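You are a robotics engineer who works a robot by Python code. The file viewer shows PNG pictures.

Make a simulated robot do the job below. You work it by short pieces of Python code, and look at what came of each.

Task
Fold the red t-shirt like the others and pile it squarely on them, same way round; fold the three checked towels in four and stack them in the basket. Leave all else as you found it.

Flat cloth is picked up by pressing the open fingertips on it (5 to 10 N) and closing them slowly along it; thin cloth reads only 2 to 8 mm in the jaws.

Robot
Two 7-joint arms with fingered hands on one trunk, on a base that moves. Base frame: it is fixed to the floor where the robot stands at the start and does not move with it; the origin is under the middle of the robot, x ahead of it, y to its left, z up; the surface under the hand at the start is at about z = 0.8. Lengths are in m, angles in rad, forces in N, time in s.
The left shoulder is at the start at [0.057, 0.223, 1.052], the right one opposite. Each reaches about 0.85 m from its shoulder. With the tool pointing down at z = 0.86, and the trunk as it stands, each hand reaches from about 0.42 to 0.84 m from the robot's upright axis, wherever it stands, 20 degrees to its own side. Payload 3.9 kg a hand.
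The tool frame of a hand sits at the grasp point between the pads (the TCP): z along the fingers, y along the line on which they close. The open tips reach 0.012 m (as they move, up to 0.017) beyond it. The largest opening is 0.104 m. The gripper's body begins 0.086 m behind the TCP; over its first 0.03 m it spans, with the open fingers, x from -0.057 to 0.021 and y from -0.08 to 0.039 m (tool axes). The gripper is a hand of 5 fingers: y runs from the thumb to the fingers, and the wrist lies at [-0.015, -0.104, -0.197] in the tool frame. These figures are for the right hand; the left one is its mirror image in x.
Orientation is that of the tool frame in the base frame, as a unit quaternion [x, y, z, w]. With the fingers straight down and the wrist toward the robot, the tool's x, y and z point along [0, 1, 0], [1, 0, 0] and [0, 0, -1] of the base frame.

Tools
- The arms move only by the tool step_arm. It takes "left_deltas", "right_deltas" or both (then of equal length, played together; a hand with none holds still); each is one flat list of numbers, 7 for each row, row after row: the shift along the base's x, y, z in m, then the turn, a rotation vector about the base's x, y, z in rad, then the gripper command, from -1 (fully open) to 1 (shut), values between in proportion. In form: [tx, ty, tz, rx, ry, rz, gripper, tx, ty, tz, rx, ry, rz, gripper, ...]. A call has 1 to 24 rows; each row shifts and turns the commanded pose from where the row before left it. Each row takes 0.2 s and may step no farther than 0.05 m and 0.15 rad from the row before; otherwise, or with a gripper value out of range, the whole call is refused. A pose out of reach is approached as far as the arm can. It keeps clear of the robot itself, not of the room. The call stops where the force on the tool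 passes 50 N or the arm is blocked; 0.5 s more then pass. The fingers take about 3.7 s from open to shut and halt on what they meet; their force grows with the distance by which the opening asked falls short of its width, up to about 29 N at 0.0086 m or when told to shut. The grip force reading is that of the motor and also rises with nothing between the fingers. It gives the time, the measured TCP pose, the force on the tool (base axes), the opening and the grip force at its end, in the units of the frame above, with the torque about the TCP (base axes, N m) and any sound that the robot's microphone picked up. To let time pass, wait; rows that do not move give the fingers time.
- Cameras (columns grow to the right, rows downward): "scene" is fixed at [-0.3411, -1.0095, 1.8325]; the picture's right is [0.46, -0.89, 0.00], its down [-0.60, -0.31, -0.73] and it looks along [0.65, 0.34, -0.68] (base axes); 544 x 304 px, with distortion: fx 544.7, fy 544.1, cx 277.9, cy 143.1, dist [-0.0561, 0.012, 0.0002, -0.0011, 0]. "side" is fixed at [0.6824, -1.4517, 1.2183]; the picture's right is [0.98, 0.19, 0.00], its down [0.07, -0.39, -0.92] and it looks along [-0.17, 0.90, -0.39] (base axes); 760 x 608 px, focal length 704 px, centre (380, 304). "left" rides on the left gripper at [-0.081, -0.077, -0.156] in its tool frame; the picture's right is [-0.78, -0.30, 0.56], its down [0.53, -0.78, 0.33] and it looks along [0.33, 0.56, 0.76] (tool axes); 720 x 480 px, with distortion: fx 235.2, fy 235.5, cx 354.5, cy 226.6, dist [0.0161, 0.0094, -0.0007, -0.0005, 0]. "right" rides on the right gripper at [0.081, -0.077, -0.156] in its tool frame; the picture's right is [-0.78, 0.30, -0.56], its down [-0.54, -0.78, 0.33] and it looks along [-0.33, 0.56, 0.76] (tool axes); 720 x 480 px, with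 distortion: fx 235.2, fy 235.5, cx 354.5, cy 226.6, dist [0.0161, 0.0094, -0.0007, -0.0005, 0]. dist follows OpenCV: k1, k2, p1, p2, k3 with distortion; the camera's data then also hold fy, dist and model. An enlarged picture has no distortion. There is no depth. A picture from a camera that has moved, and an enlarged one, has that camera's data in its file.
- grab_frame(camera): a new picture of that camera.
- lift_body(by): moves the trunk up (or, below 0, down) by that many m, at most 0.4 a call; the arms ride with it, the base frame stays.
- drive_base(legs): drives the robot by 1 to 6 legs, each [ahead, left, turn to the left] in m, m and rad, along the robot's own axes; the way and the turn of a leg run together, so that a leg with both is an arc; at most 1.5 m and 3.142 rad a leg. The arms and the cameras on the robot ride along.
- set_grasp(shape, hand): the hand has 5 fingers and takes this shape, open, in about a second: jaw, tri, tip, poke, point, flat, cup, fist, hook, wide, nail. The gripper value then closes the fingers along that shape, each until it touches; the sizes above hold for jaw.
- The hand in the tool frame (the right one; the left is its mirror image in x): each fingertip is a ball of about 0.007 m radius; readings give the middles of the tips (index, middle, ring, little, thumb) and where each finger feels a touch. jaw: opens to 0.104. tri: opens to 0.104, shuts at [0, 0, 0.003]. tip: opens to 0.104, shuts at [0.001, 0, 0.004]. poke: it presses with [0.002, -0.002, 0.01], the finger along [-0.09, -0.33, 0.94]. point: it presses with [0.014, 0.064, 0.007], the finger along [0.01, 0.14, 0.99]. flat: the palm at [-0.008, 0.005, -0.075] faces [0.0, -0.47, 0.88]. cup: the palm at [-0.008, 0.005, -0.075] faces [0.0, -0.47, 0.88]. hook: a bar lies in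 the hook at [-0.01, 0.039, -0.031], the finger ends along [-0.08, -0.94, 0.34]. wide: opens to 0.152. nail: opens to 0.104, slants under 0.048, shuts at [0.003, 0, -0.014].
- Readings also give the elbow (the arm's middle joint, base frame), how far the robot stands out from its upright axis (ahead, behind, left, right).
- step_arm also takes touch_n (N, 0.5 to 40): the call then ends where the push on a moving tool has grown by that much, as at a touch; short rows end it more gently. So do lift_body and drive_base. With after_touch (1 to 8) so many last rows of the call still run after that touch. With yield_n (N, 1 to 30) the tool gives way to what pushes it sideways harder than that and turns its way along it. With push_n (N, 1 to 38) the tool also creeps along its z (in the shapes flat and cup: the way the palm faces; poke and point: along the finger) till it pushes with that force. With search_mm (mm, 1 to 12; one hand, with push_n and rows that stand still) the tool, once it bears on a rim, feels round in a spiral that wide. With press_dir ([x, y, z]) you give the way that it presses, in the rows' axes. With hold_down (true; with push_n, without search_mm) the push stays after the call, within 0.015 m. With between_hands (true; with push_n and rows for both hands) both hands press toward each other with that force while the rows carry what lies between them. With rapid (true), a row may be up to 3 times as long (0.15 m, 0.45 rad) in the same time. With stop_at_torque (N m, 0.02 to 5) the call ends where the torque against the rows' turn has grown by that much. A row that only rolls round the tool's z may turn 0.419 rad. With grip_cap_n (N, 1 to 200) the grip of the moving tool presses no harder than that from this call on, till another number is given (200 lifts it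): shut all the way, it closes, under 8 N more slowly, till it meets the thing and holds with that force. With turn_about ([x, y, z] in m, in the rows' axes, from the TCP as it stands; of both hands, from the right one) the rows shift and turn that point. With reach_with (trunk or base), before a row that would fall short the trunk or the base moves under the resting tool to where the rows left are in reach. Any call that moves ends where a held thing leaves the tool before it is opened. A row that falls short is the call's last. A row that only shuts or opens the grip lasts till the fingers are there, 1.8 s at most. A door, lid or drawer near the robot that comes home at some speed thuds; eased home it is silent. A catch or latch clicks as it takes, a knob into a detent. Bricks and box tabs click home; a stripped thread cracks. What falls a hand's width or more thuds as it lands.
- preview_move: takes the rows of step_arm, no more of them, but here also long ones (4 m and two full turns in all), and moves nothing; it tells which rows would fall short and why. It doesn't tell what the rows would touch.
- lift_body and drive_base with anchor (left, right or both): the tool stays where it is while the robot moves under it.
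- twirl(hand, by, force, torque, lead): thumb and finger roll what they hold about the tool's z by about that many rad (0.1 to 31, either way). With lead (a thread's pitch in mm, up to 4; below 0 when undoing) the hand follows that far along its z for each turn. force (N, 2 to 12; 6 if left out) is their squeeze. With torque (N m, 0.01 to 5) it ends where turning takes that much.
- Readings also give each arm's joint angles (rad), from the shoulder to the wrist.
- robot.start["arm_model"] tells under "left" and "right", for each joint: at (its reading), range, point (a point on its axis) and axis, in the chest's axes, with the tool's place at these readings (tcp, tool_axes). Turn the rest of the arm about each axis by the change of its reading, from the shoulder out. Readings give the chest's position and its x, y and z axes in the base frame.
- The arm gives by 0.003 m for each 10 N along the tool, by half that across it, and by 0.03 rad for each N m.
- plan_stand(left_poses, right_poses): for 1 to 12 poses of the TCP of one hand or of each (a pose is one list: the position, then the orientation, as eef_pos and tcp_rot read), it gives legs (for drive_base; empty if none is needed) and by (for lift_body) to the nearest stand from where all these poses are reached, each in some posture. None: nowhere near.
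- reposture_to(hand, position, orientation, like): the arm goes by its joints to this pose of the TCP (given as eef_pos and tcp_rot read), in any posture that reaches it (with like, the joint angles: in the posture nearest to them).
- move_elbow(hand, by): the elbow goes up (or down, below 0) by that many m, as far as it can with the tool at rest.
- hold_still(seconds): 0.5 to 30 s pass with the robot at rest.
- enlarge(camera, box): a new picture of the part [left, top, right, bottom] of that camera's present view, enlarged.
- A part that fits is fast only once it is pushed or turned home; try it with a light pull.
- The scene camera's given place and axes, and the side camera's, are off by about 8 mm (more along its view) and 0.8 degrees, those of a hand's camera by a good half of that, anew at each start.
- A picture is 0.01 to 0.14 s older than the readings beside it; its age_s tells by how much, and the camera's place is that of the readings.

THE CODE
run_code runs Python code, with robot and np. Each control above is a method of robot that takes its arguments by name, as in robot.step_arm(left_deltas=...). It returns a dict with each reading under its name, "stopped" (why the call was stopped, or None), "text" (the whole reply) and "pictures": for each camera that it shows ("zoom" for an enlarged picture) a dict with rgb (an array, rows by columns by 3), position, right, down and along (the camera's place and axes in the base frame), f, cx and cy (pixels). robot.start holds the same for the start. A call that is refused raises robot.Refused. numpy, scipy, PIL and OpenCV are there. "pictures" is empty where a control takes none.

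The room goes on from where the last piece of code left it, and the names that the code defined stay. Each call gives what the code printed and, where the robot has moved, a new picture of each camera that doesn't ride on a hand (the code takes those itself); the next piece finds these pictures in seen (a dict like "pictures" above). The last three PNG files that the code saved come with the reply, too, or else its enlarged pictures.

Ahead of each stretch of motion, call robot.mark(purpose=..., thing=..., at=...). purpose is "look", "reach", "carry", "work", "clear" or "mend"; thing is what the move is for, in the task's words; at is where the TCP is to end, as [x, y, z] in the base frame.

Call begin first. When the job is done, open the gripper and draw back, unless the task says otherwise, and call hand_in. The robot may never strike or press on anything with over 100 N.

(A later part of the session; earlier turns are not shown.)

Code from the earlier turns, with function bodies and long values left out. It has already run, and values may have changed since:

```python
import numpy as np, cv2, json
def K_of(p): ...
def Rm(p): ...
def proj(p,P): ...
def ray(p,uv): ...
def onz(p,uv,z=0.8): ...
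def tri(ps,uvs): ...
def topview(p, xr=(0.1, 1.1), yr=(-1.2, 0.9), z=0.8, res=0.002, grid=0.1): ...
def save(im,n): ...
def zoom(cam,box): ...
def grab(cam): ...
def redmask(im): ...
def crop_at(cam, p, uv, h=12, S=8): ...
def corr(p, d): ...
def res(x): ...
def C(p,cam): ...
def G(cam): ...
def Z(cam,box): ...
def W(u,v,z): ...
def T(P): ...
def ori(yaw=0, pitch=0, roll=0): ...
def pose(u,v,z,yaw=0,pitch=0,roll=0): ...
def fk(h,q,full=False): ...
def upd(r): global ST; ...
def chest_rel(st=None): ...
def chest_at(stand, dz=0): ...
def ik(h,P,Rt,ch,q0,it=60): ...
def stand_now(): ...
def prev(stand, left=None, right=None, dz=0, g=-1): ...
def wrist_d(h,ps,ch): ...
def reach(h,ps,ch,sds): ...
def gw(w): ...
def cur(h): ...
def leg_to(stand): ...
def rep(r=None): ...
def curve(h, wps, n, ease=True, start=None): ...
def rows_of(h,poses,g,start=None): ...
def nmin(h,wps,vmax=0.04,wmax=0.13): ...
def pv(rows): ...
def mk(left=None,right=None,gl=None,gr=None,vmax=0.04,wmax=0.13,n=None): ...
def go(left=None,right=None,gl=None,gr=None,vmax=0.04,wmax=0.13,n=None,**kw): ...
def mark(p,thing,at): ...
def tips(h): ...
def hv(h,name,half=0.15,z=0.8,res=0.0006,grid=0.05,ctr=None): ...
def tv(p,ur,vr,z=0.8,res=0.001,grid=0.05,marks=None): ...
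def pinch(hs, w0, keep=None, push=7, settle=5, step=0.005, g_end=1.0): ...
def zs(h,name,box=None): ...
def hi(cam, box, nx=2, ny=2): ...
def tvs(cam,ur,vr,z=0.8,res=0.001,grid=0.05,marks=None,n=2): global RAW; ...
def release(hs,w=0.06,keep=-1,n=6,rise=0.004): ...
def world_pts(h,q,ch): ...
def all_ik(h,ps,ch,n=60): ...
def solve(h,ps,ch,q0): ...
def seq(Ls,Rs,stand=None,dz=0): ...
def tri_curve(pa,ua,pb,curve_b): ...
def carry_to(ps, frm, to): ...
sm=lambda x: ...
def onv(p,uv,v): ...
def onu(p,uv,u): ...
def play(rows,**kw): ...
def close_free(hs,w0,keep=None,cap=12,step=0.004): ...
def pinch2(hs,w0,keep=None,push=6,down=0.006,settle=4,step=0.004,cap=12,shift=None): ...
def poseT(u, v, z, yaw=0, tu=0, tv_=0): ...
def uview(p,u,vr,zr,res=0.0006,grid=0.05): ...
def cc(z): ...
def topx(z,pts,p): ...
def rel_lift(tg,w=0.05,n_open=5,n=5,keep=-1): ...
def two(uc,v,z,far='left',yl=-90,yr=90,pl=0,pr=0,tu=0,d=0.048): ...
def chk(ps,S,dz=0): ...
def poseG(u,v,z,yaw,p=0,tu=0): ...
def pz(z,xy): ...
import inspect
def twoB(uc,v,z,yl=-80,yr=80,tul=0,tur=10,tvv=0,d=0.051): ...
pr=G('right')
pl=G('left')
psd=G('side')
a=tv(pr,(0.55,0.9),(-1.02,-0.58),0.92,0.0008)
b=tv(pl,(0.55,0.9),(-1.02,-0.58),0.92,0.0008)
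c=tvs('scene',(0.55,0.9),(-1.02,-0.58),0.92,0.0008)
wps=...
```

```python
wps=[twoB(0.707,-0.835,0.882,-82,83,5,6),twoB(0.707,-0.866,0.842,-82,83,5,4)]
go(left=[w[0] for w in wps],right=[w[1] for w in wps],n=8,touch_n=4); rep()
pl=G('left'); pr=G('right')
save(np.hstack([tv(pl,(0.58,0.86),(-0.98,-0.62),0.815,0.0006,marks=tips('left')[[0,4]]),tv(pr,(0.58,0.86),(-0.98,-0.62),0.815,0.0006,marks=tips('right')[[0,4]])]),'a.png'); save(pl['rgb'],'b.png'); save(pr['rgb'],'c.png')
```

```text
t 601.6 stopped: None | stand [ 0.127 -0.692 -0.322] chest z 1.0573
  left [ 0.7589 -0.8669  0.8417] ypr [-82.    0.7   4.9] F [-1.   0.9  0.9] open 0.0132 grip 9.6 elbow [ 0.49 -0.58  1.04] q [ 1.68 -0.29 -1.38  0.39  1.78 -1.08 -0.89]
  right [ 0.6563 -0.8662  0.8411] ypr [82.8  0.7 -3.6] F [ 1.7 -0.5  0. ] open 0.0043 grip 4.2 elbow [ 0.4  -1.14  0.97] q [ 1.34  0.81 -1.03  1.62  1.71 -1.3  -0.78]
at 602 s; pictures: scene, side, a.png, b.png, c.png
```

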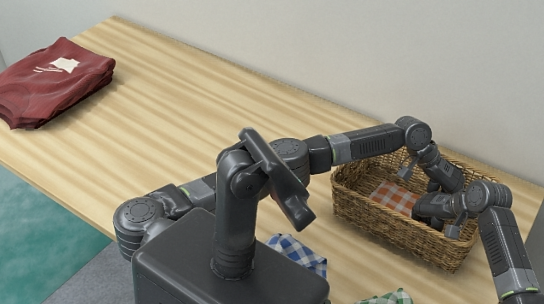

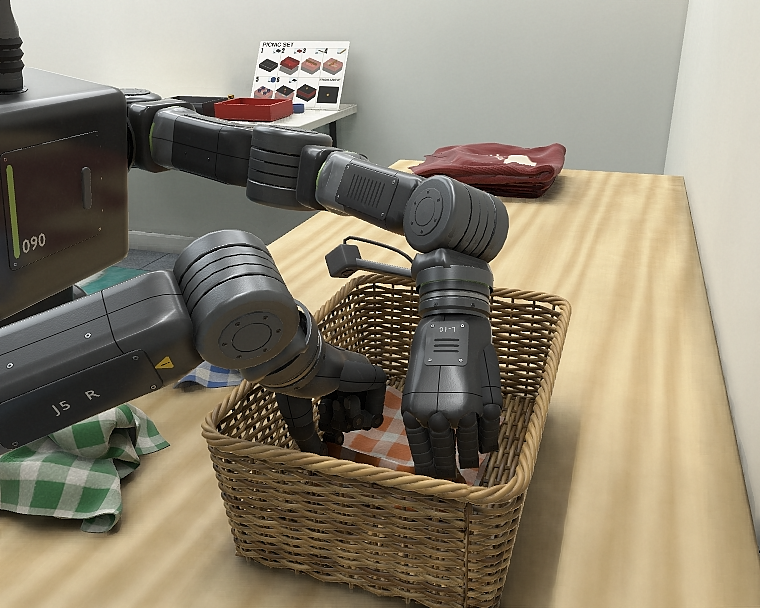

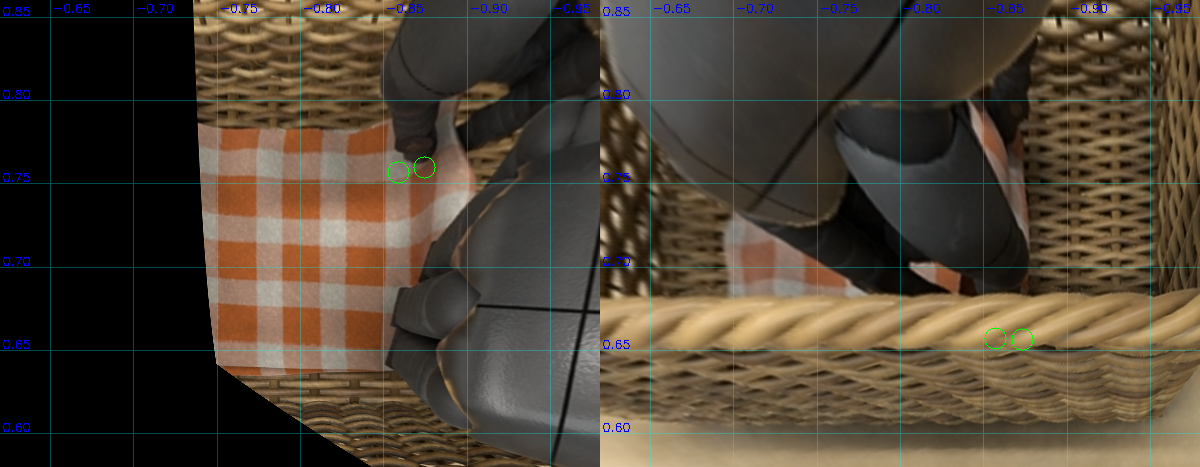

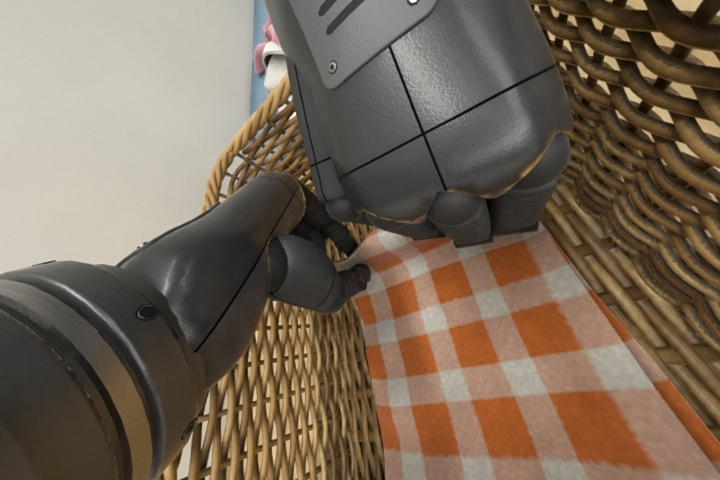

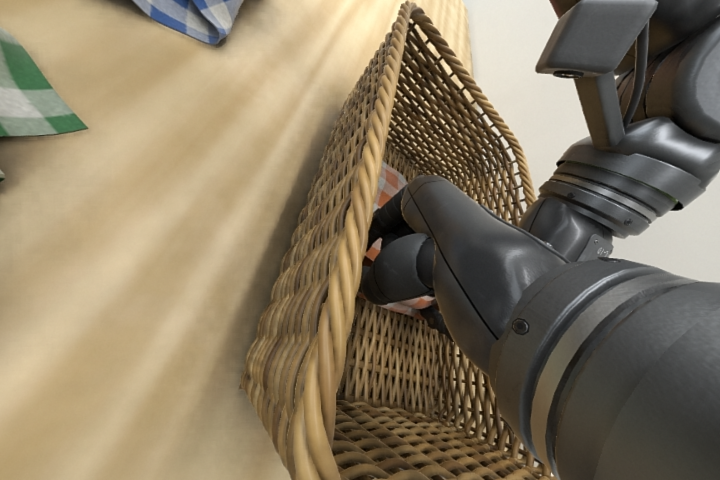

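```python
def rel_basket(v,z,yl=-82,yr=83,uc=0.707,top=0.99,sh=-0.012,dz=-0.006):
    a=twoB(uc,v+sh,z+dz,yl,yr,5,4)
    go(left=[a[0]],right=[a[1]],gl=gw(0.045),gr=gw(0.045),n=7,touch_n=5); rep()
    wps=[twoB(uc,v+sh-0.004,z+0.04,yl,yr,5,5),twoB(uc-0.005,v+0.01,top,yl,yr,6,9)]
    go(left=[w[0] for w in wps],right=[w[1] for w in wps],n=8); rep()
mark('clear','orange checked towel',twoB(0.70,-0.856,0.99)[0])
a=twoB(0.707,-0.877,0.837,-82,83,5,4)
rows=mk([a[0]],[a[1]],gw(0.045),gw(0.045),n=6)
for h in rows: print(np.round(rows[h],4))
```

```text
[[-2.000e-04 -9.000e-04 -4.000e-04 -0.000e+00 -0.000e+00  0.000e+00
   1.346e-01]
 [-5.000e-04 -2.000e-03 -1.000e-03 -0.000e+00 -1.000e-04  1.000e-04
   1.346e-01]
 [-5.000e-04 -2.000e-03 -1.000e-03 -0.000e+00 -1.000e-04  1.000e-04
   1.346e-01]
 [-5.000e-04 -2.000e-03 -1.000e-03 -0.000e+00 -1.000e-04  1.000e-04
   1.346e-01]
 [-5.000e-04 -2.000e-03 -1.000e-03 -0.000e+00 -1.000e-04  1.000e-04
   1.346e-01]
 [-2.000e-04 -9.000e-04 -4.000e-04 -0.000e+00 -0.000e+00  0.000e+00
   1.346e-01]]
[[-0.0002 -0.001  -0.0004 -0.0005 -0.0005  0.0003  0.1346]
 [-0.0004 -0.0022 -0.0008 -0.0011 -0.0011  0.0006  0.1346]
 [-0.0004 -0.0022 -0.0008 -0.0011 -0.0011  0.0006  0.1346]
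 [-0.0004 -0.0022 -0.0008 -0.0011 -0.0011  0.0006  0.1346]
 [-0.0004 -0.0022 -0.0008 -0.0011 -0.0011  0.0006  0.1346]
 [-0.0002 -0.001  -0.0004 -0.0005 -0.0005  0.0003  0.1346]]
at 602 s; pictures: none, as the robot has not moved
```

```python
rel_basket(-0.866,0.842)
pl=G('left'); pr=G('right')
save(np.hstack([tv(pl,(0.58,0.86),(-0.98,-0.62),0.82,0.0006),tv(pr,(0.58,0.86),(-0.98,-0.62),0.82,0.0006)]),'a.png'); save(Z('side',[250,330,560,520])['rgb'],'b.png'); save(pr['rgb'],'c.png')
```

```text
t 603.7 stopped: None | stand [ 0.127 -0.692 -0.322] chest z 1.0583
  left [ 0.7587 -0.878   0.8363] ypr [-82.    0.8   4.9] F [0.9 0.6 0.4] open 0.0446 grip 0.1 elbow [ 0.48 -0.62  1.04] q [ 1.68 -0.41 -1.33  0.17  1.79 -1.09 -1.  ]
  right [ 0.6553 -0.8782  0.836 ] ypr [83.4  0.3 -3.9] F [-0.1 -0.4  0. ] open 0.0452 grip 0.1 elbow [ 0.4  -1.15  0.97] q [ 1.32  0.83 -1.02  1.61  1.71 -1.3  -0.82]
PREVIEW [('left hand would fall short', 'row 3 (row 3: joint 2 at its end (1 is at the shoulder); short by 0.024 m and 0.0 rad; another posture of the arm reaches the last pose; with reach_with the robot looks for a place from which the rows are in reach)')]
t 603.7 stopped: None | stand [ 0.127 -0.692 -0.322] chest z 1.0583
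  left [ 0.7587 -0.878   0.8363] ypr [-82.    0.8   4.9] F [0.9 0.6 0.4] open 0.0446 grip 0.1 elbow [ 0.48 -0.62  1.04] q [ 1.68 -0.41 -1.33  0.17  1.79 -1.09 -1.  ]
  right [ 0.6553 -0.8782  0.836 ] ypr [83.4  0.3 -3.9] F [-0.1 -0.4  0. ] open 0.0452 grip 0.1 elbow [ 0.4  -1.15  0.97] q [ 1.32  0.83 -1.02  1.61  1.71 -1.3  -0.82]
at 604 s; pictures: scene, side, a.png, b.png, c.png
```

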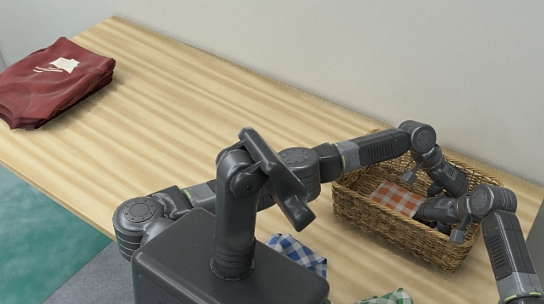

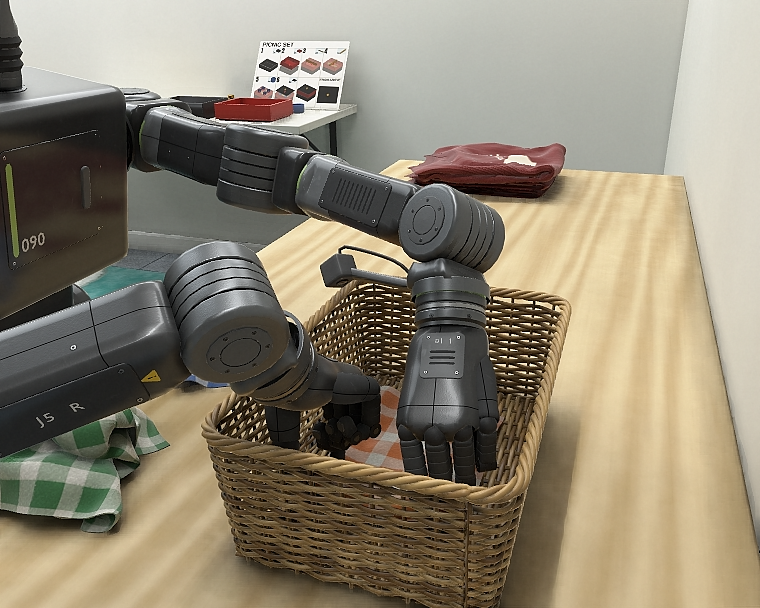

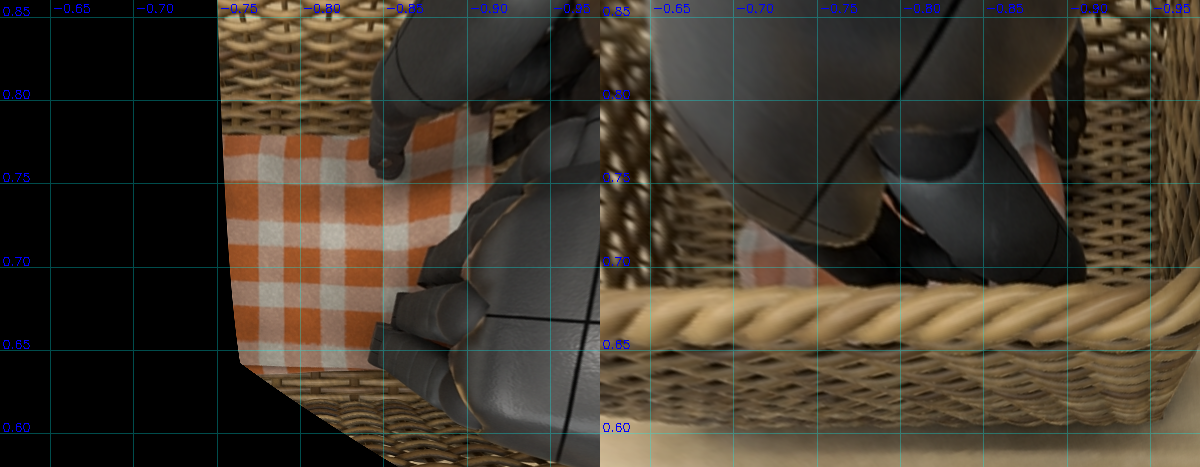

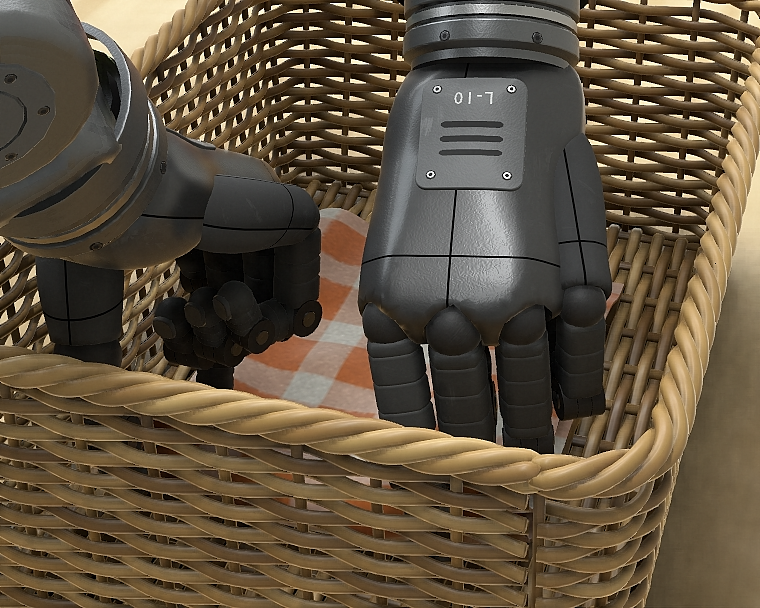

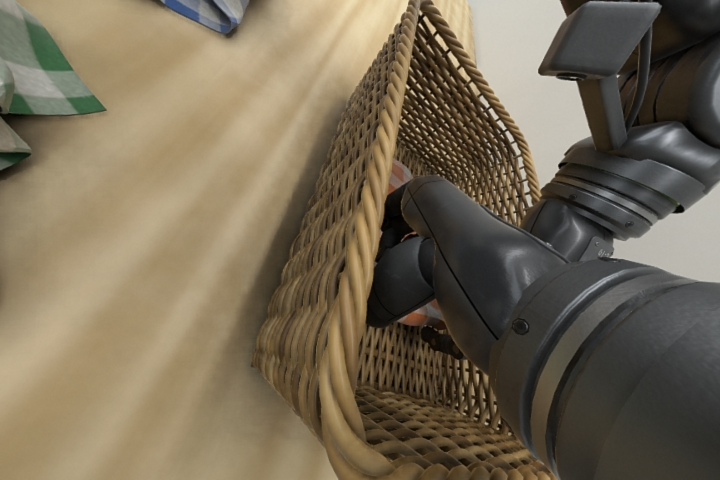

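```python
Lw=[poseT(0.756,-0.877,0.872,-78,11),poseT(0.745,-0.85,0.94,-70,18),poseT(0.72,-0.80,1.0,-58,20)]
Rw=[poseT(0.655,-0.882,0.872,81,6),poseT(0.648,-0.878,0.94,78,10),poseT(0.61,-0.88,1.0,66,12)]
rows=mk(Lw,Rw,n=10); print(pv(rows))
if not pv(rows):
    play(rows); rep()
pl=G('left'); pr=G('right')
save(np.hstack([tv(pl,(0.58,0.86),(-0.98,-0.62),0.82,0.0006),tv(pr,(0.58,0.86),(-0.98,-0.62),0.82,0.0006)]),'a.png'); save(Z('side',[250,330,560,520])['rgb'],'b.png'); save(np.hstack([pl['rgb'],pr['rgb']]),'c.png')
```

```text
[]
t 606.1 stopped: None | stand [ 0.127 -0.692 -0.322] chest z 1.0579
  left [ 0.7183 -0.799   1.0002] ypr [-59.1  10.1  17. ] F [0.8 0.7 0.7] open 0.0446 grip 0.0 elbow [ 0.49 -0.42  1.14] q [ 2.03  0.21 -1.59  1.45  1.34 -0.91  0.3 ]
  right [ 0.6101 -0.8794  1.0006] ypr [ 66.5   4.7 -11.1] F [ 0.  -0.3 -0.3] open 0.0452 grip 0.0 elbow [ 0.38 -1.18  1.03] q [ 1.58  0.98 -0.9   1.95  1.67 -1.35 -0.25]
at 606 s; pictures: scene, side, a.png, b.png, c.png
```

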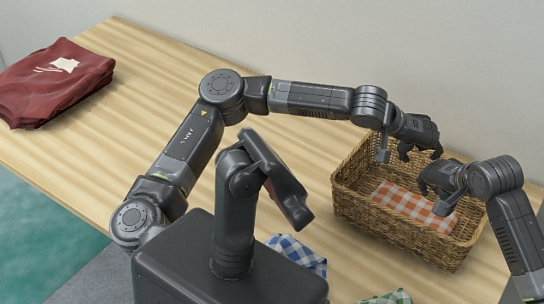

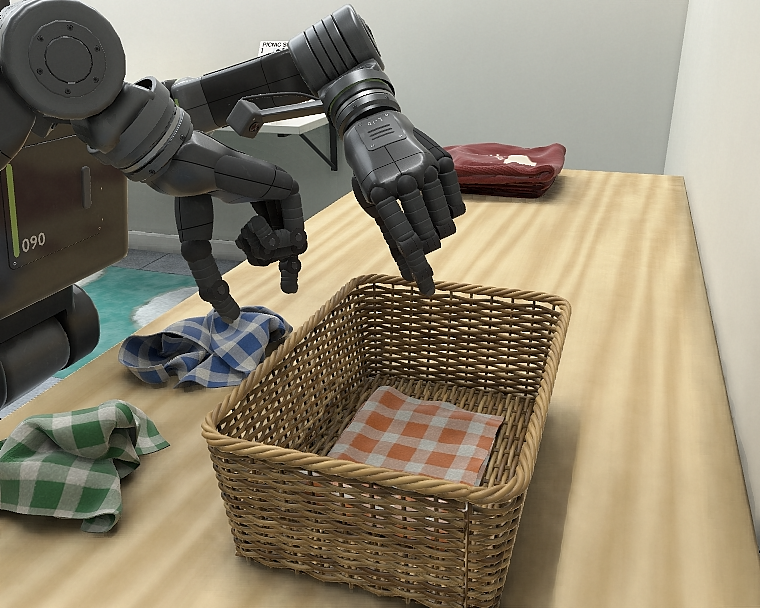

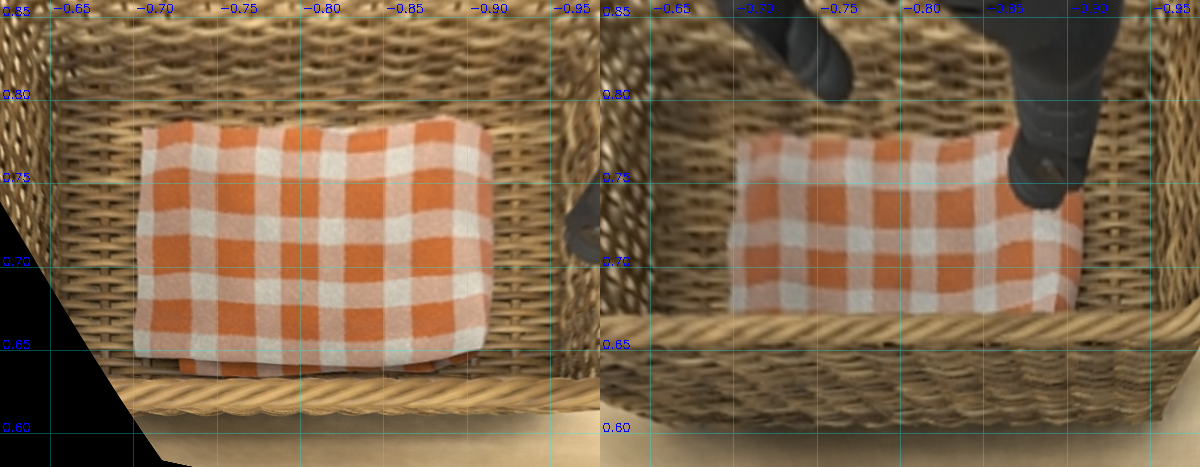

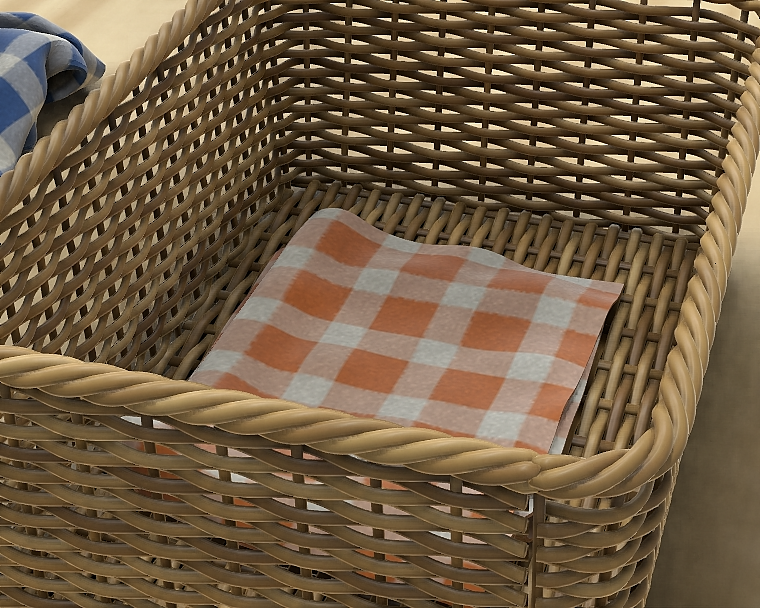

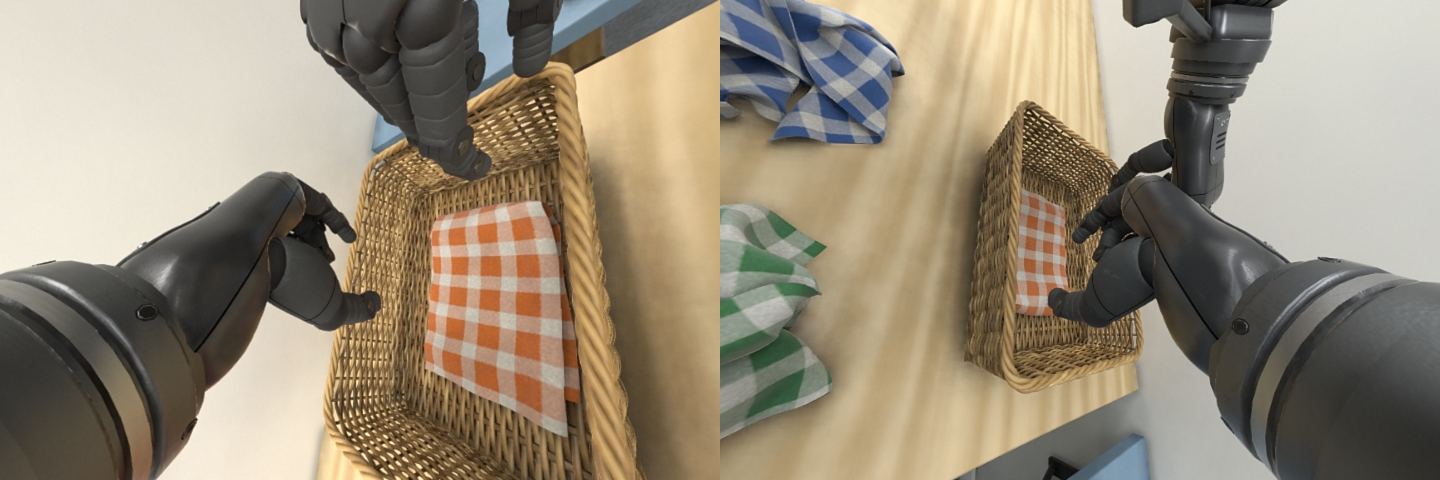

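```python
zb=Z('right',[0,0,220,170]); save(zb['rgb'],'a.png')
zs=Z('side',[105,275,305,405]); save(zs['rgb'],'b.png')
pr=G('right'); save(tv(pr,(0.28,0.6),(-1.05,-0.5),0.815,0.0006),'c.png')
```

```text
at 606 s; pictures: a.png, b.png, c.png
```

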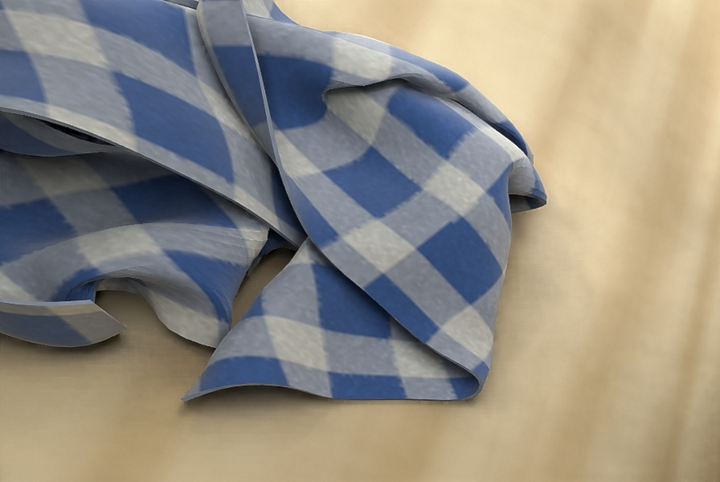

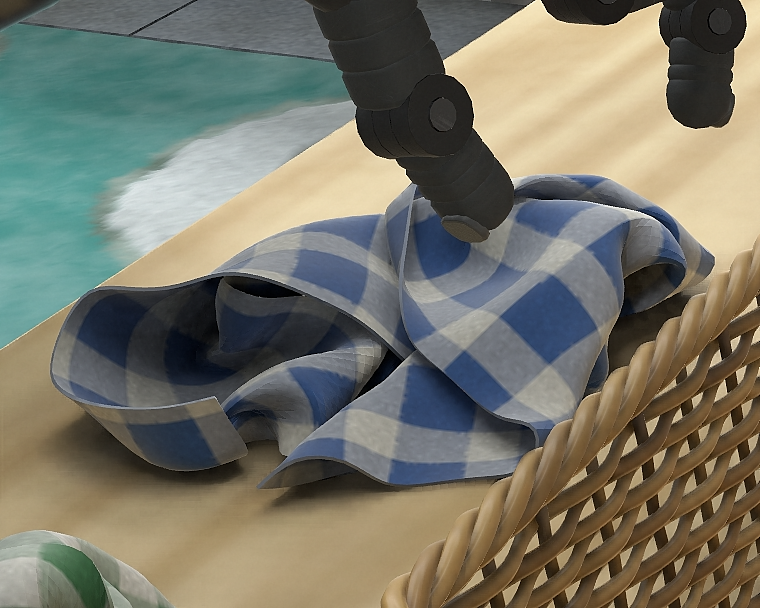

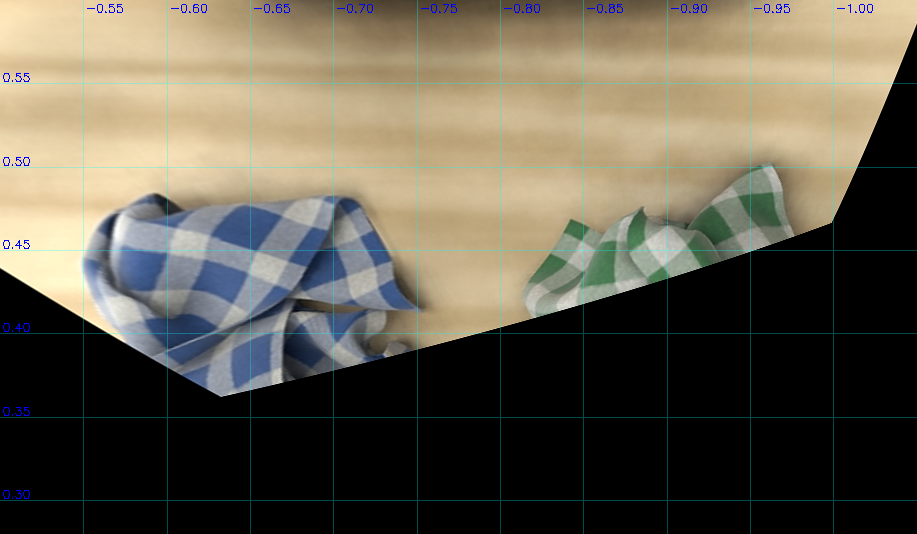

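```python
def tr(ps,uvs):
    return np.round(tri(ps,uvs),4)
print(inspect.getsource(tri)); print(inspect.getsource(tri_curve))
print('A',tr([zb,zs],[(183,400),(258,488)]))
print('A fold',tr([zb,zs],[(480,385),(538,435)]))
print('B',tr([zb,zs],[(95,303),(216,398)]))
print('B2',tr([zb,zs],[(127,329),(247,455)]))
print('cross',tr([zb,zs],[(300,247),(402,360)]))
zc=Z('scene',[255,225,335,290]); save(zc['rgb'],'a.png')
pl=G('left'); save(pl['rgb'],'b.png')
```

```text
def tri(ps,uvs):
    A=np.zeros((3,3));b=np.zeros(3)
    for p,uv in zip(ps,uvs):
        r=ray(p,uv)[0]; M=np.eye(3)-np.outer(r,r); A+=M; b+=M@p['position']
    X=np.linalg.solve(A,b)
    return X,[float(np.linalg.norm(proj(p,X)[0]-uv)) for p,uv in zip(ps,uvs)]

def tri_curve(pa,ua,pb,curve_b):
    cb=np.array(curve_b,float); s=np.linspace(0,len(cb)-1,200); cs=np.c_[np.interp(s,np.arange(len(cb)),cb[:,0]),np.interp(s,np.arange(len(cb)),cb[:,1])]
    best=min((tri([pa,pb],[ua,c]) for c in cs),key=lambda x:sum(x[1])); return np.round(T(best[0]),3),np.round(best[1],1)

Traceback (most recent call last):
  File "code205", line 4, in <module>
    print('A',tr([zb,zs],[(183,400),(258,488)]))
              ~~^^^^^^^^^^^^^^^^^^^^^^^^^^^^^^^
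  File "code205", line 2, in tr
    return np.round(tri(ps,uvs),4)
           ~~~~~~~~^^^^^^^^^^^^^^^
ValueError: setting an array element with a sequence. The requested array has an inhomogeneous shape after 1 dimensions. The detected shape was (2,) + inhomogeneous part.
at 606 s; pictures: none, as the robot has not moved
```

```python
def tr(ps,uvs):
    X,e=tri(ps,uvs); return np.round(T(X),4),np.round(e,1)
print('A',tr([zb,zs],[(183,400),(258,488)]))
print('A fold',tr([zb,zs],[(480,385),(538,435)]))
print('B',tr([zb,zs],[(95,303),(216,398)]))
print('B2',tr([zb,zs],[(127,329),(247,455)]))
print('cross',tr([zb,zs],[(300,247),(402,360)]))
cb=[(402,360),(340,310),(280,280),(215,272),(150,286),(95,290),(65,320),(52,370),(70,397),(120,408),(216,398)]
for ua in [(250,212),(190,180),(120,145),(60,122),(5,110),(5,300),(50,302)]: print(ua,tri_curve(zb,ua,zs,cb))
zc=Z('scene',[255,225,335,290]); save(zc['rgb'],'a.png')
```

```text
A (array([ 0.412 , -0.7512,  0.8088]), array([2.1, 1.7]))
A fold (array([ 0.4822, -0.7049,  0.8139]), array([0.7, 0.9]))
B (array([ 0.3928, -0.7401,  0.8311]), array([2.4, 1.7]))
B2 (array([ 0.3944, -0.7314,  0.8069]), array([3.1, 2.5]))
cross (array([ 0.422 , -0.6827,  0.8207]), array([2.7, 2.7]))
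(250, 212) (array([ 0.409, -0.68 ,  0.825]), array([0.2, 0.2]))
(190, 180) (array([ 0.399, -0.691,  0.842]), array([0.5, 0.4]))
(120, 145) (array([ 0.387, -0.696,  0.85 ]), array([0.2, 0.1]))
(60, 122) (array([ 0.377, -0.699,  0.852]), array([0.7, 0.5]))
(5, 110) (array([ 0.37 , -0.705,  0.854]), array([0.9, 0.6]))
(5, 300) (array([ 0.397, -0.78 ,  0.887]), array([0.9, 0.5]))
(50, 302) (array([ 0.386, -0.744,  0.831]), array([0.3, 0.2]))
at 606 s; pictures: a.png
```

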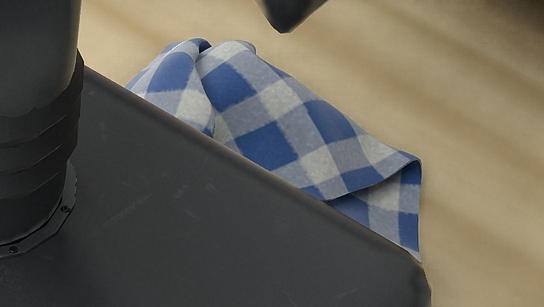

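```python
S=(-0.03,-0.54,0)
print(chk([(poseT(0.50,-0.35,1.0,-50,10),poseT(0.44,-0.72,0.86,30,0)),(poseT(0.50,-0.35,1.0,-50,10),poseT(0.44,-0.72,0.812,30,0)),(poseT(0.50,-0.35,1.0,-50,10),poseT(0.47,-0.70,1.05,45,15)),(poseT(0.50,-0.35,1.0,-50,10),poseG(0.5,-0.65,1.28,60,20,30))],S))
mark('reach','blue checked towel',W(0.44,-0.72,0.83))
upd(robot.drive_base(legs=[leg_to(S)])); rep()
pl=G('left'); pr=G('right')
save(np.hstack([tv(pl,(0.28,0.56),(-0.8,-0.5),0.812,0.0005),tv(pr,(0.28,0.56),(-0.8,-0.5),0.812,0.0005)]),'a.png'); save(np.hstack([pl['rgb'],pr['rgb']]),'c.png')
```

```text
[]
t 608.4 stopped: None | stand [-0.031 -0.541  0.021] chest z 1.058
  left [ 0.5646 -0.6412  1.0003] ypr [-58.9  10.1  17. ] F [0.7 0.7 1. ] open 0.0446 grip 0.0 elbow [ 0.34 -0.27  1.14] q [ 2.03  0.21 -1.59  1.45  1.35 -0.91  0.3 ]
  right [ 0.4569 -0.722   1.0005] ypr [ 66.9   4.8 -11.1] F [-0.1 -0.4 -0.4] open 0.0452 grip 0.0 elbow [ 0.22 -1.03  1.03] q [ 1.58  0.98 -0.9   1.95  1.67 -1.35 -0.26]
at 608 s; pictures: scene, side, a.png, c.png
```

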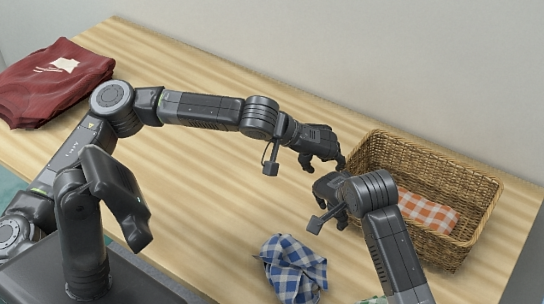

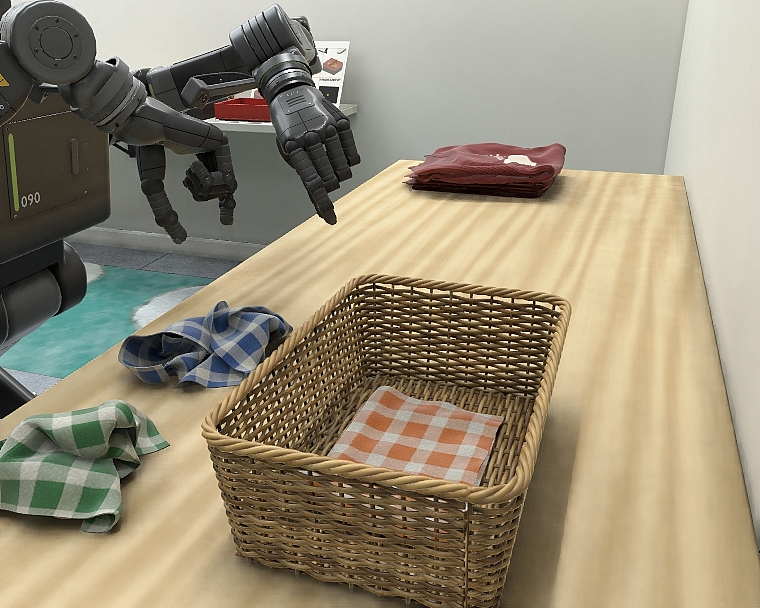

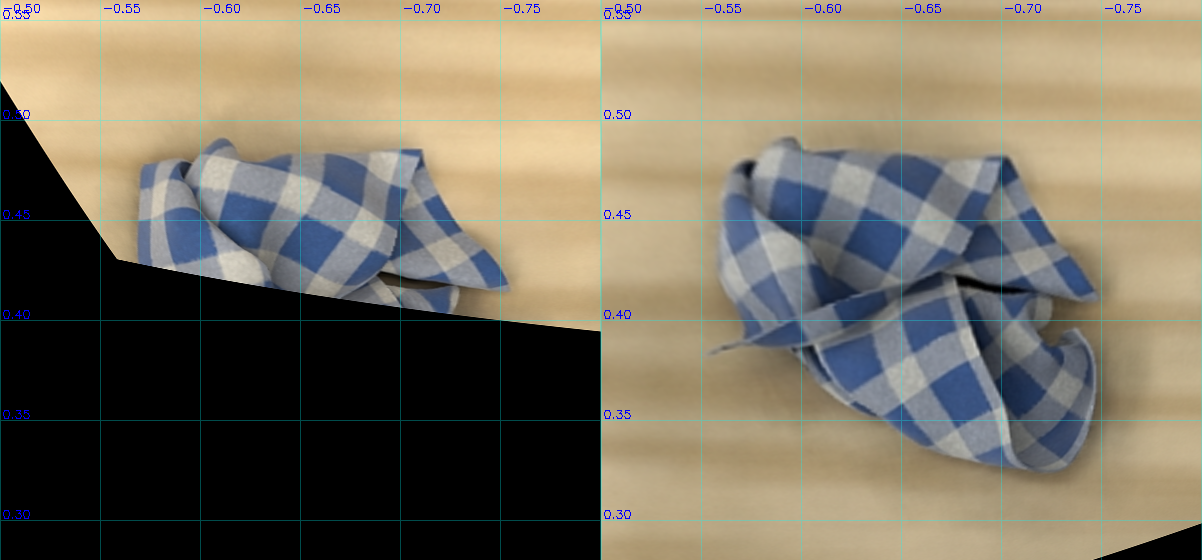

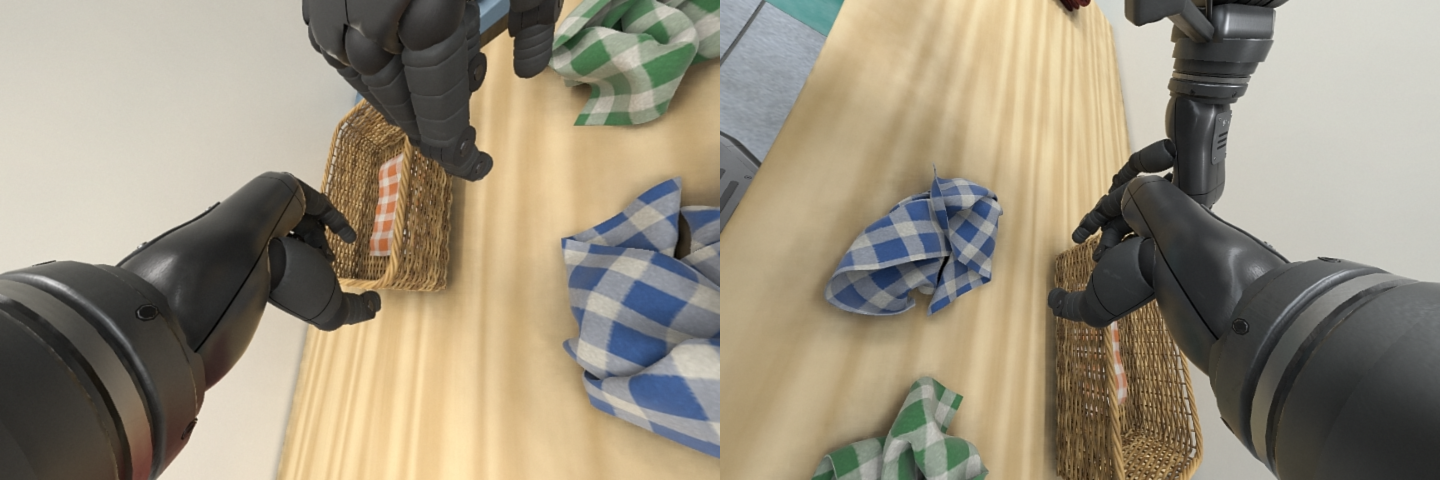

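```python
zb2=Z('right',[85,150,295,325]); save(zb2['rgb'],'a.png')
zs=Z('side',[105,275,305,405]); save(zs['rgb'],'b.png')
zc=Z('scene',[250,225,340,304]); save(cv2.resize(zc['rgb'],None,fx=1.6,fy=1.6,interpolation=cv2.INTER_CUBIC),'c.png')
```

```text
at 608 s; pictures: a.png, b.png, c.png
```

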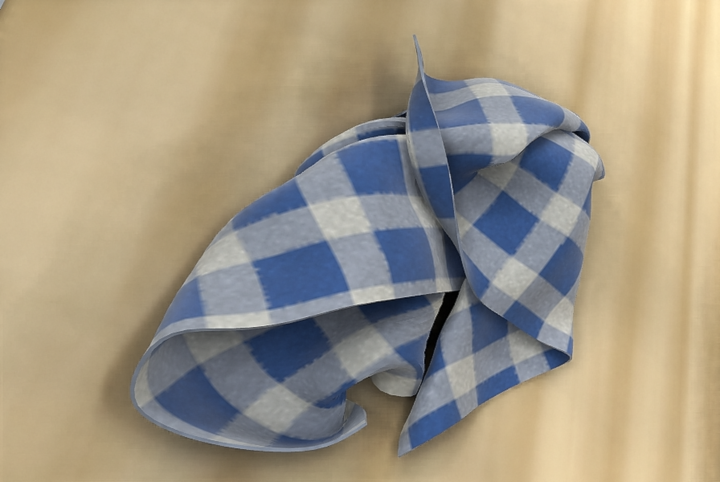

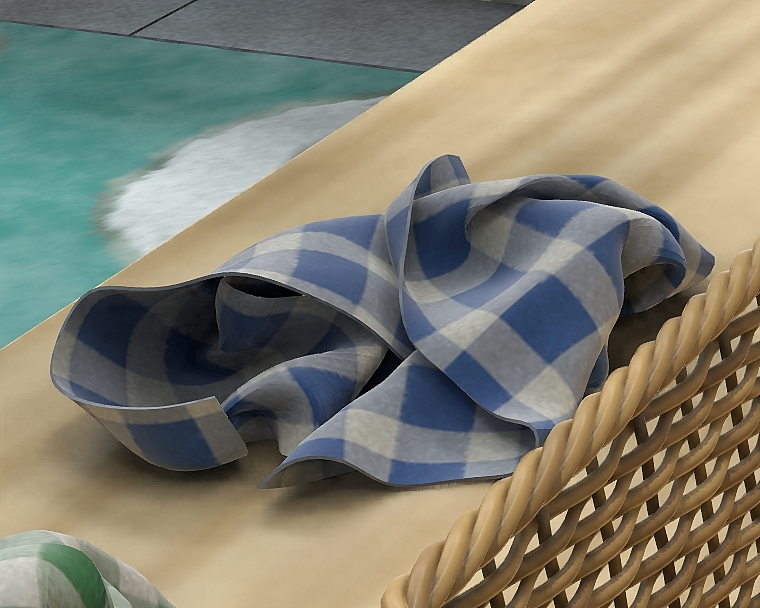

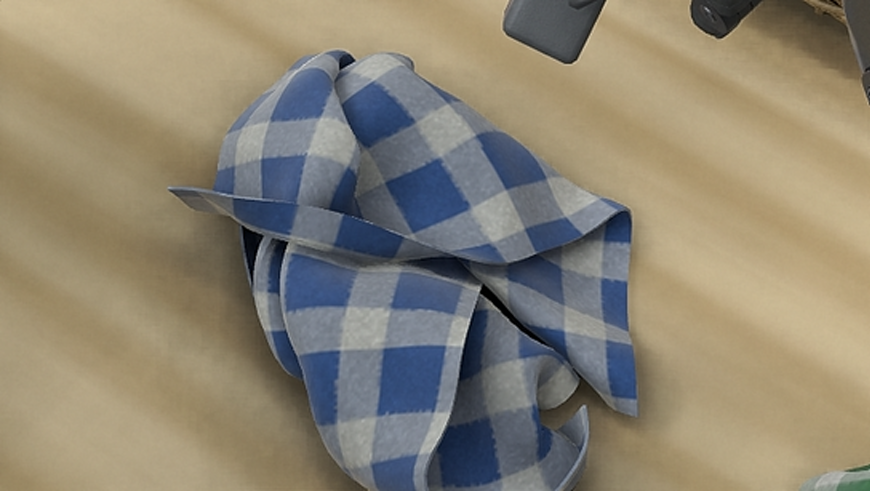

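```python
zc0=zc
def sc(p): return (p[0]/1.6,p[1]/1.6)
print('D',tr([zb2,zc],[(415,36),sc((169,189))]), tr([zb2,zs],[(415,36),(459,156)]))
print('A',tr([zb2,zc],[(399,456),sc((637,416))]))
print('C',tr([zb2,zc],[(459,291),sc((481,287))]))
cb=[sc(p) for p in [(169,189),(210,190),(270,202),(340,215),(410,240),(460,260),(500,264),(560,250),(600,225),(628,208),(632,270),(633,340),(637,416)]]
P=[]
for ua in [(415,36),(424,75),(432,110),(448,160),(455,210),(462,255),(478,297),(525,330),(571,355),(520,382),(460,420),(399,456)]:
    x=tri_curve(zb2,ua,zc,cb); print(ua,x); P.append(x[0])
print('len',np.linalg.norm(np.diff(np.array(P),axis=0),axis=1).sum())
```

```text
D (array([ 0.3752, -0.5782,  0.8494]), array([3.1, 2.5])) (array([ 0.378 , -0.5706,  0.8407]), array([1.2, 1.3]))
A (array([ 0.414 , -0.751 ,  0.8057]), array([5.1, 3.7]))
C (array([ 0.4227, -0.6799,  0.816 ]), array([4.3, 3.4]))
(415, 36) (array([ 0.375, -0.578,  0.849]), array([3.1, 2.5]))
(424, 75) (array([ 0.382, -0.594,  0.851]), array([0.5, 0.4]))
(432, 110) (array([ 0.387, -0.611,  0.853]), array([0.2, 0.2]))
(448, 160) (array([ 0.398, -0.631,  0.849]), array([0.6, 0.5]))
(455, 210) (array([ 0.405, -0.651,  0.846]), array([0.4, 0.3]))
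(462, 255) (array([ 0.414, -0.667,  0.838]), array([0.6, 0.5]))
(478, 297) (array([ 0.427, -0.682,  0.826]), array([0.3, 0.2]))
(525, 330) (array([ 0.465, -0.687,  0.794]), array([0.1, 0.2]))
(571, 355) (array([ 0.56 , -0.673,  0.659]), array([0.1, 0.1]))
(520, 382) (array([ 0.53 , -0.693,  0.646]), array([0.1, 0.1]))
(460, 420) (array([ 0.386, -0.746,  0.944]), array([0.5, 0.1]))
(399, 456) (array([ 0.364, -0.756,  0.975]), array([0.6, 0.1]))
len 0.7516222984027178
at 608 s; pictures: none, as the robot has not moved
```

```python
S=(-0.03,-0.2,0)
def pairX(v,z,uL=0.69,d=0.235,yl=-80,pl=20,tul=10,yr=10,pr=20,tvr=0):
    return poseG(uL,v,z,yl,pl,tul), poseT(uL-d,v,z,yr,pr,tvr)
for dz in (0,0.1):
  for name,path in {'to left':[pairX(-0.36,1.22,pl=35,tul=25,pr=35),pairX(-0.30,1.1,pl=30,tul=20,pr=30),pairX(-0.15,0.95,pl=25,pr=20),pairX(0.0,0.83,pl=25,tul=0,pr=10)],
                  'to right':[pairX(0.0,1.22,pl=20,tul=25,pr=35),pairX(-0.08,1.1,pl=15,tul=20,pr=30),pairX(-0.25,0.95,pl=10,pr=20),pairX(-0.40,0.83,pl=10,tul=15,pr=10)]}.items():
    for i,p in enumerate(path):
        print(dz,name,i,chk(path[:i+1],S,dz))
```

```text
0 to left 0 [('left ', 'row 1 (row 1: the arm is stretched; short by 0.053 m and 0.14 rad; no clear posture reaches the last pose from')]
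0 to left 1 [('left ', 'row 1, 2 (row 1: the arm is stretched; short by 0.053 m and 0.14 rad; the last pose is in reach with the trunk')]
0 to left 2 [('left ', 'row 1, 2 (row 1: the arm is stretched; short by 0.053 m and 0.14 rad; another posture of the arm reaches the l')]
0 to left 3 [('left ', 'row 1, 2, 4 (row 1: the arm is stretched; short by 0.053 m and 0.14 rad; the last pose is in reach with the tr'), ('right', 'row 4 (row 4: the arm would meet the other arm; short by 0.009 m and 0.0 rad; another posture of the arm reach')]
0 to right 0 [('left ', 'row 1 (row 1: the arm is stretched; short by 0.053 m and 0.087 rad; no clear posture reaches the last pose fro')]
0 to right 1 [('left ', 'row 1, 2 (row 1: the arm is stretched; short by 0.053 m and 0.087 rad; another posture of the arm reaches the ')]
0 to right 2 [('left ', 'row 1, 2, 3 (row 1: the arm is stretched; short by 0.053 m and 0.087 rad; the last pose is in reach with the t')]
0 to right 3 [('left ', 'row 1, 2, 3, 4 (row 1: the arm is stretched; short by 0.053 m and 0.087 rad; the last pose is in reach with th')]
0.1 to left 0 [('left ', 'row 1 (row 1: the arm is stretched; short by 0.014 m and 0.052 rad; no clear posture reaches the last pose fro')]
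0.1 to left 1 [('left ', 'row 1, 2 (row 1: the arm is stretched; short by 0.014 m and 0.052 rad; another posture of the arm reaches the ')]
0.1 to left 2 [('left ', 'row 1, 2 (row 1: the arm is stretched; short by 0.014 m and 0.052 rad; another posture of the arm reaches the ')]
0.1 to left 3 [('left ', 'row 1, 2, 4 (row 1: the arm is stretched; short by 0.014 m and 0.052 rad; the last pose is in reach with the t')]
0.1 to right 0 []
0.1 to right 1 []
0.1 to right 2 [('left ', 'row 3 (row 3: joint 4 at its end (1 is at the shoulder); short by 0.011 m and 0.017 rad; the last pose is in r')]
0.1 to right 3 [('left ', 'row 3, 4 (row 3: joint 4 at its end (1 is at the shoulder); short by 0.011 m and 0.017 rad; the last pose is i')]
at 608 s; pictures: scene, side
```

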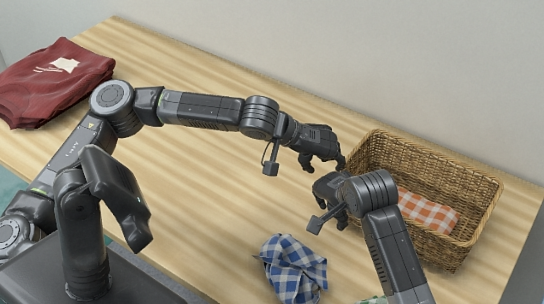

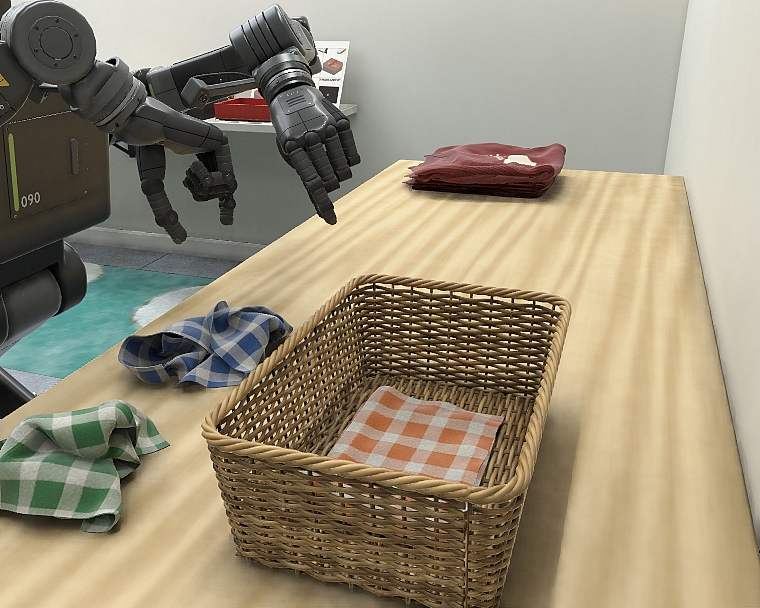

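```python
S=stand_now()
R0p=cur('right')
for yaw,p in [(14,0),(0,0),(-10,0),(14,-10)]:
    print(yaw,p,chk([(pose(0.42,-0.57,0.95,yaw-20,p),R0p),(pose(0.382,-0.585,0.90,yaw,p),R0p),(pose(0.382,-0.585,0.845,yaw,p),R0p)],S))
S=(-0.02,-0.2,0)
for dz in (0,0.06,0.12):
    path=[pairX(-0.27,1.2,uL=0.655,pl=30,tul=25,pr=30,yr=15),pairX(-0.22,1.08,uL=0.655,pl=25,tul=20,pr=25,yr=15),pairX(-0.10,0.92,uL=0.655,pl=20,pr=10,yr=20),pairX(-0.04,0.83,uL=0.655,pl=20,tul=0,pr=0,yr=20)]
    print(dz,chk(path,S,dz))
```

```text
14 0 []
0 0 []
-10 0 []
14 -10 []
0 []
0.06 []
0.12 [('left ', 'row 4 (row 4: the arm is stretched; short by 0.013 m and 0.017 rad; the last pose is in reach with the trunk m')]
at 608 s; pictures: scene, side
```

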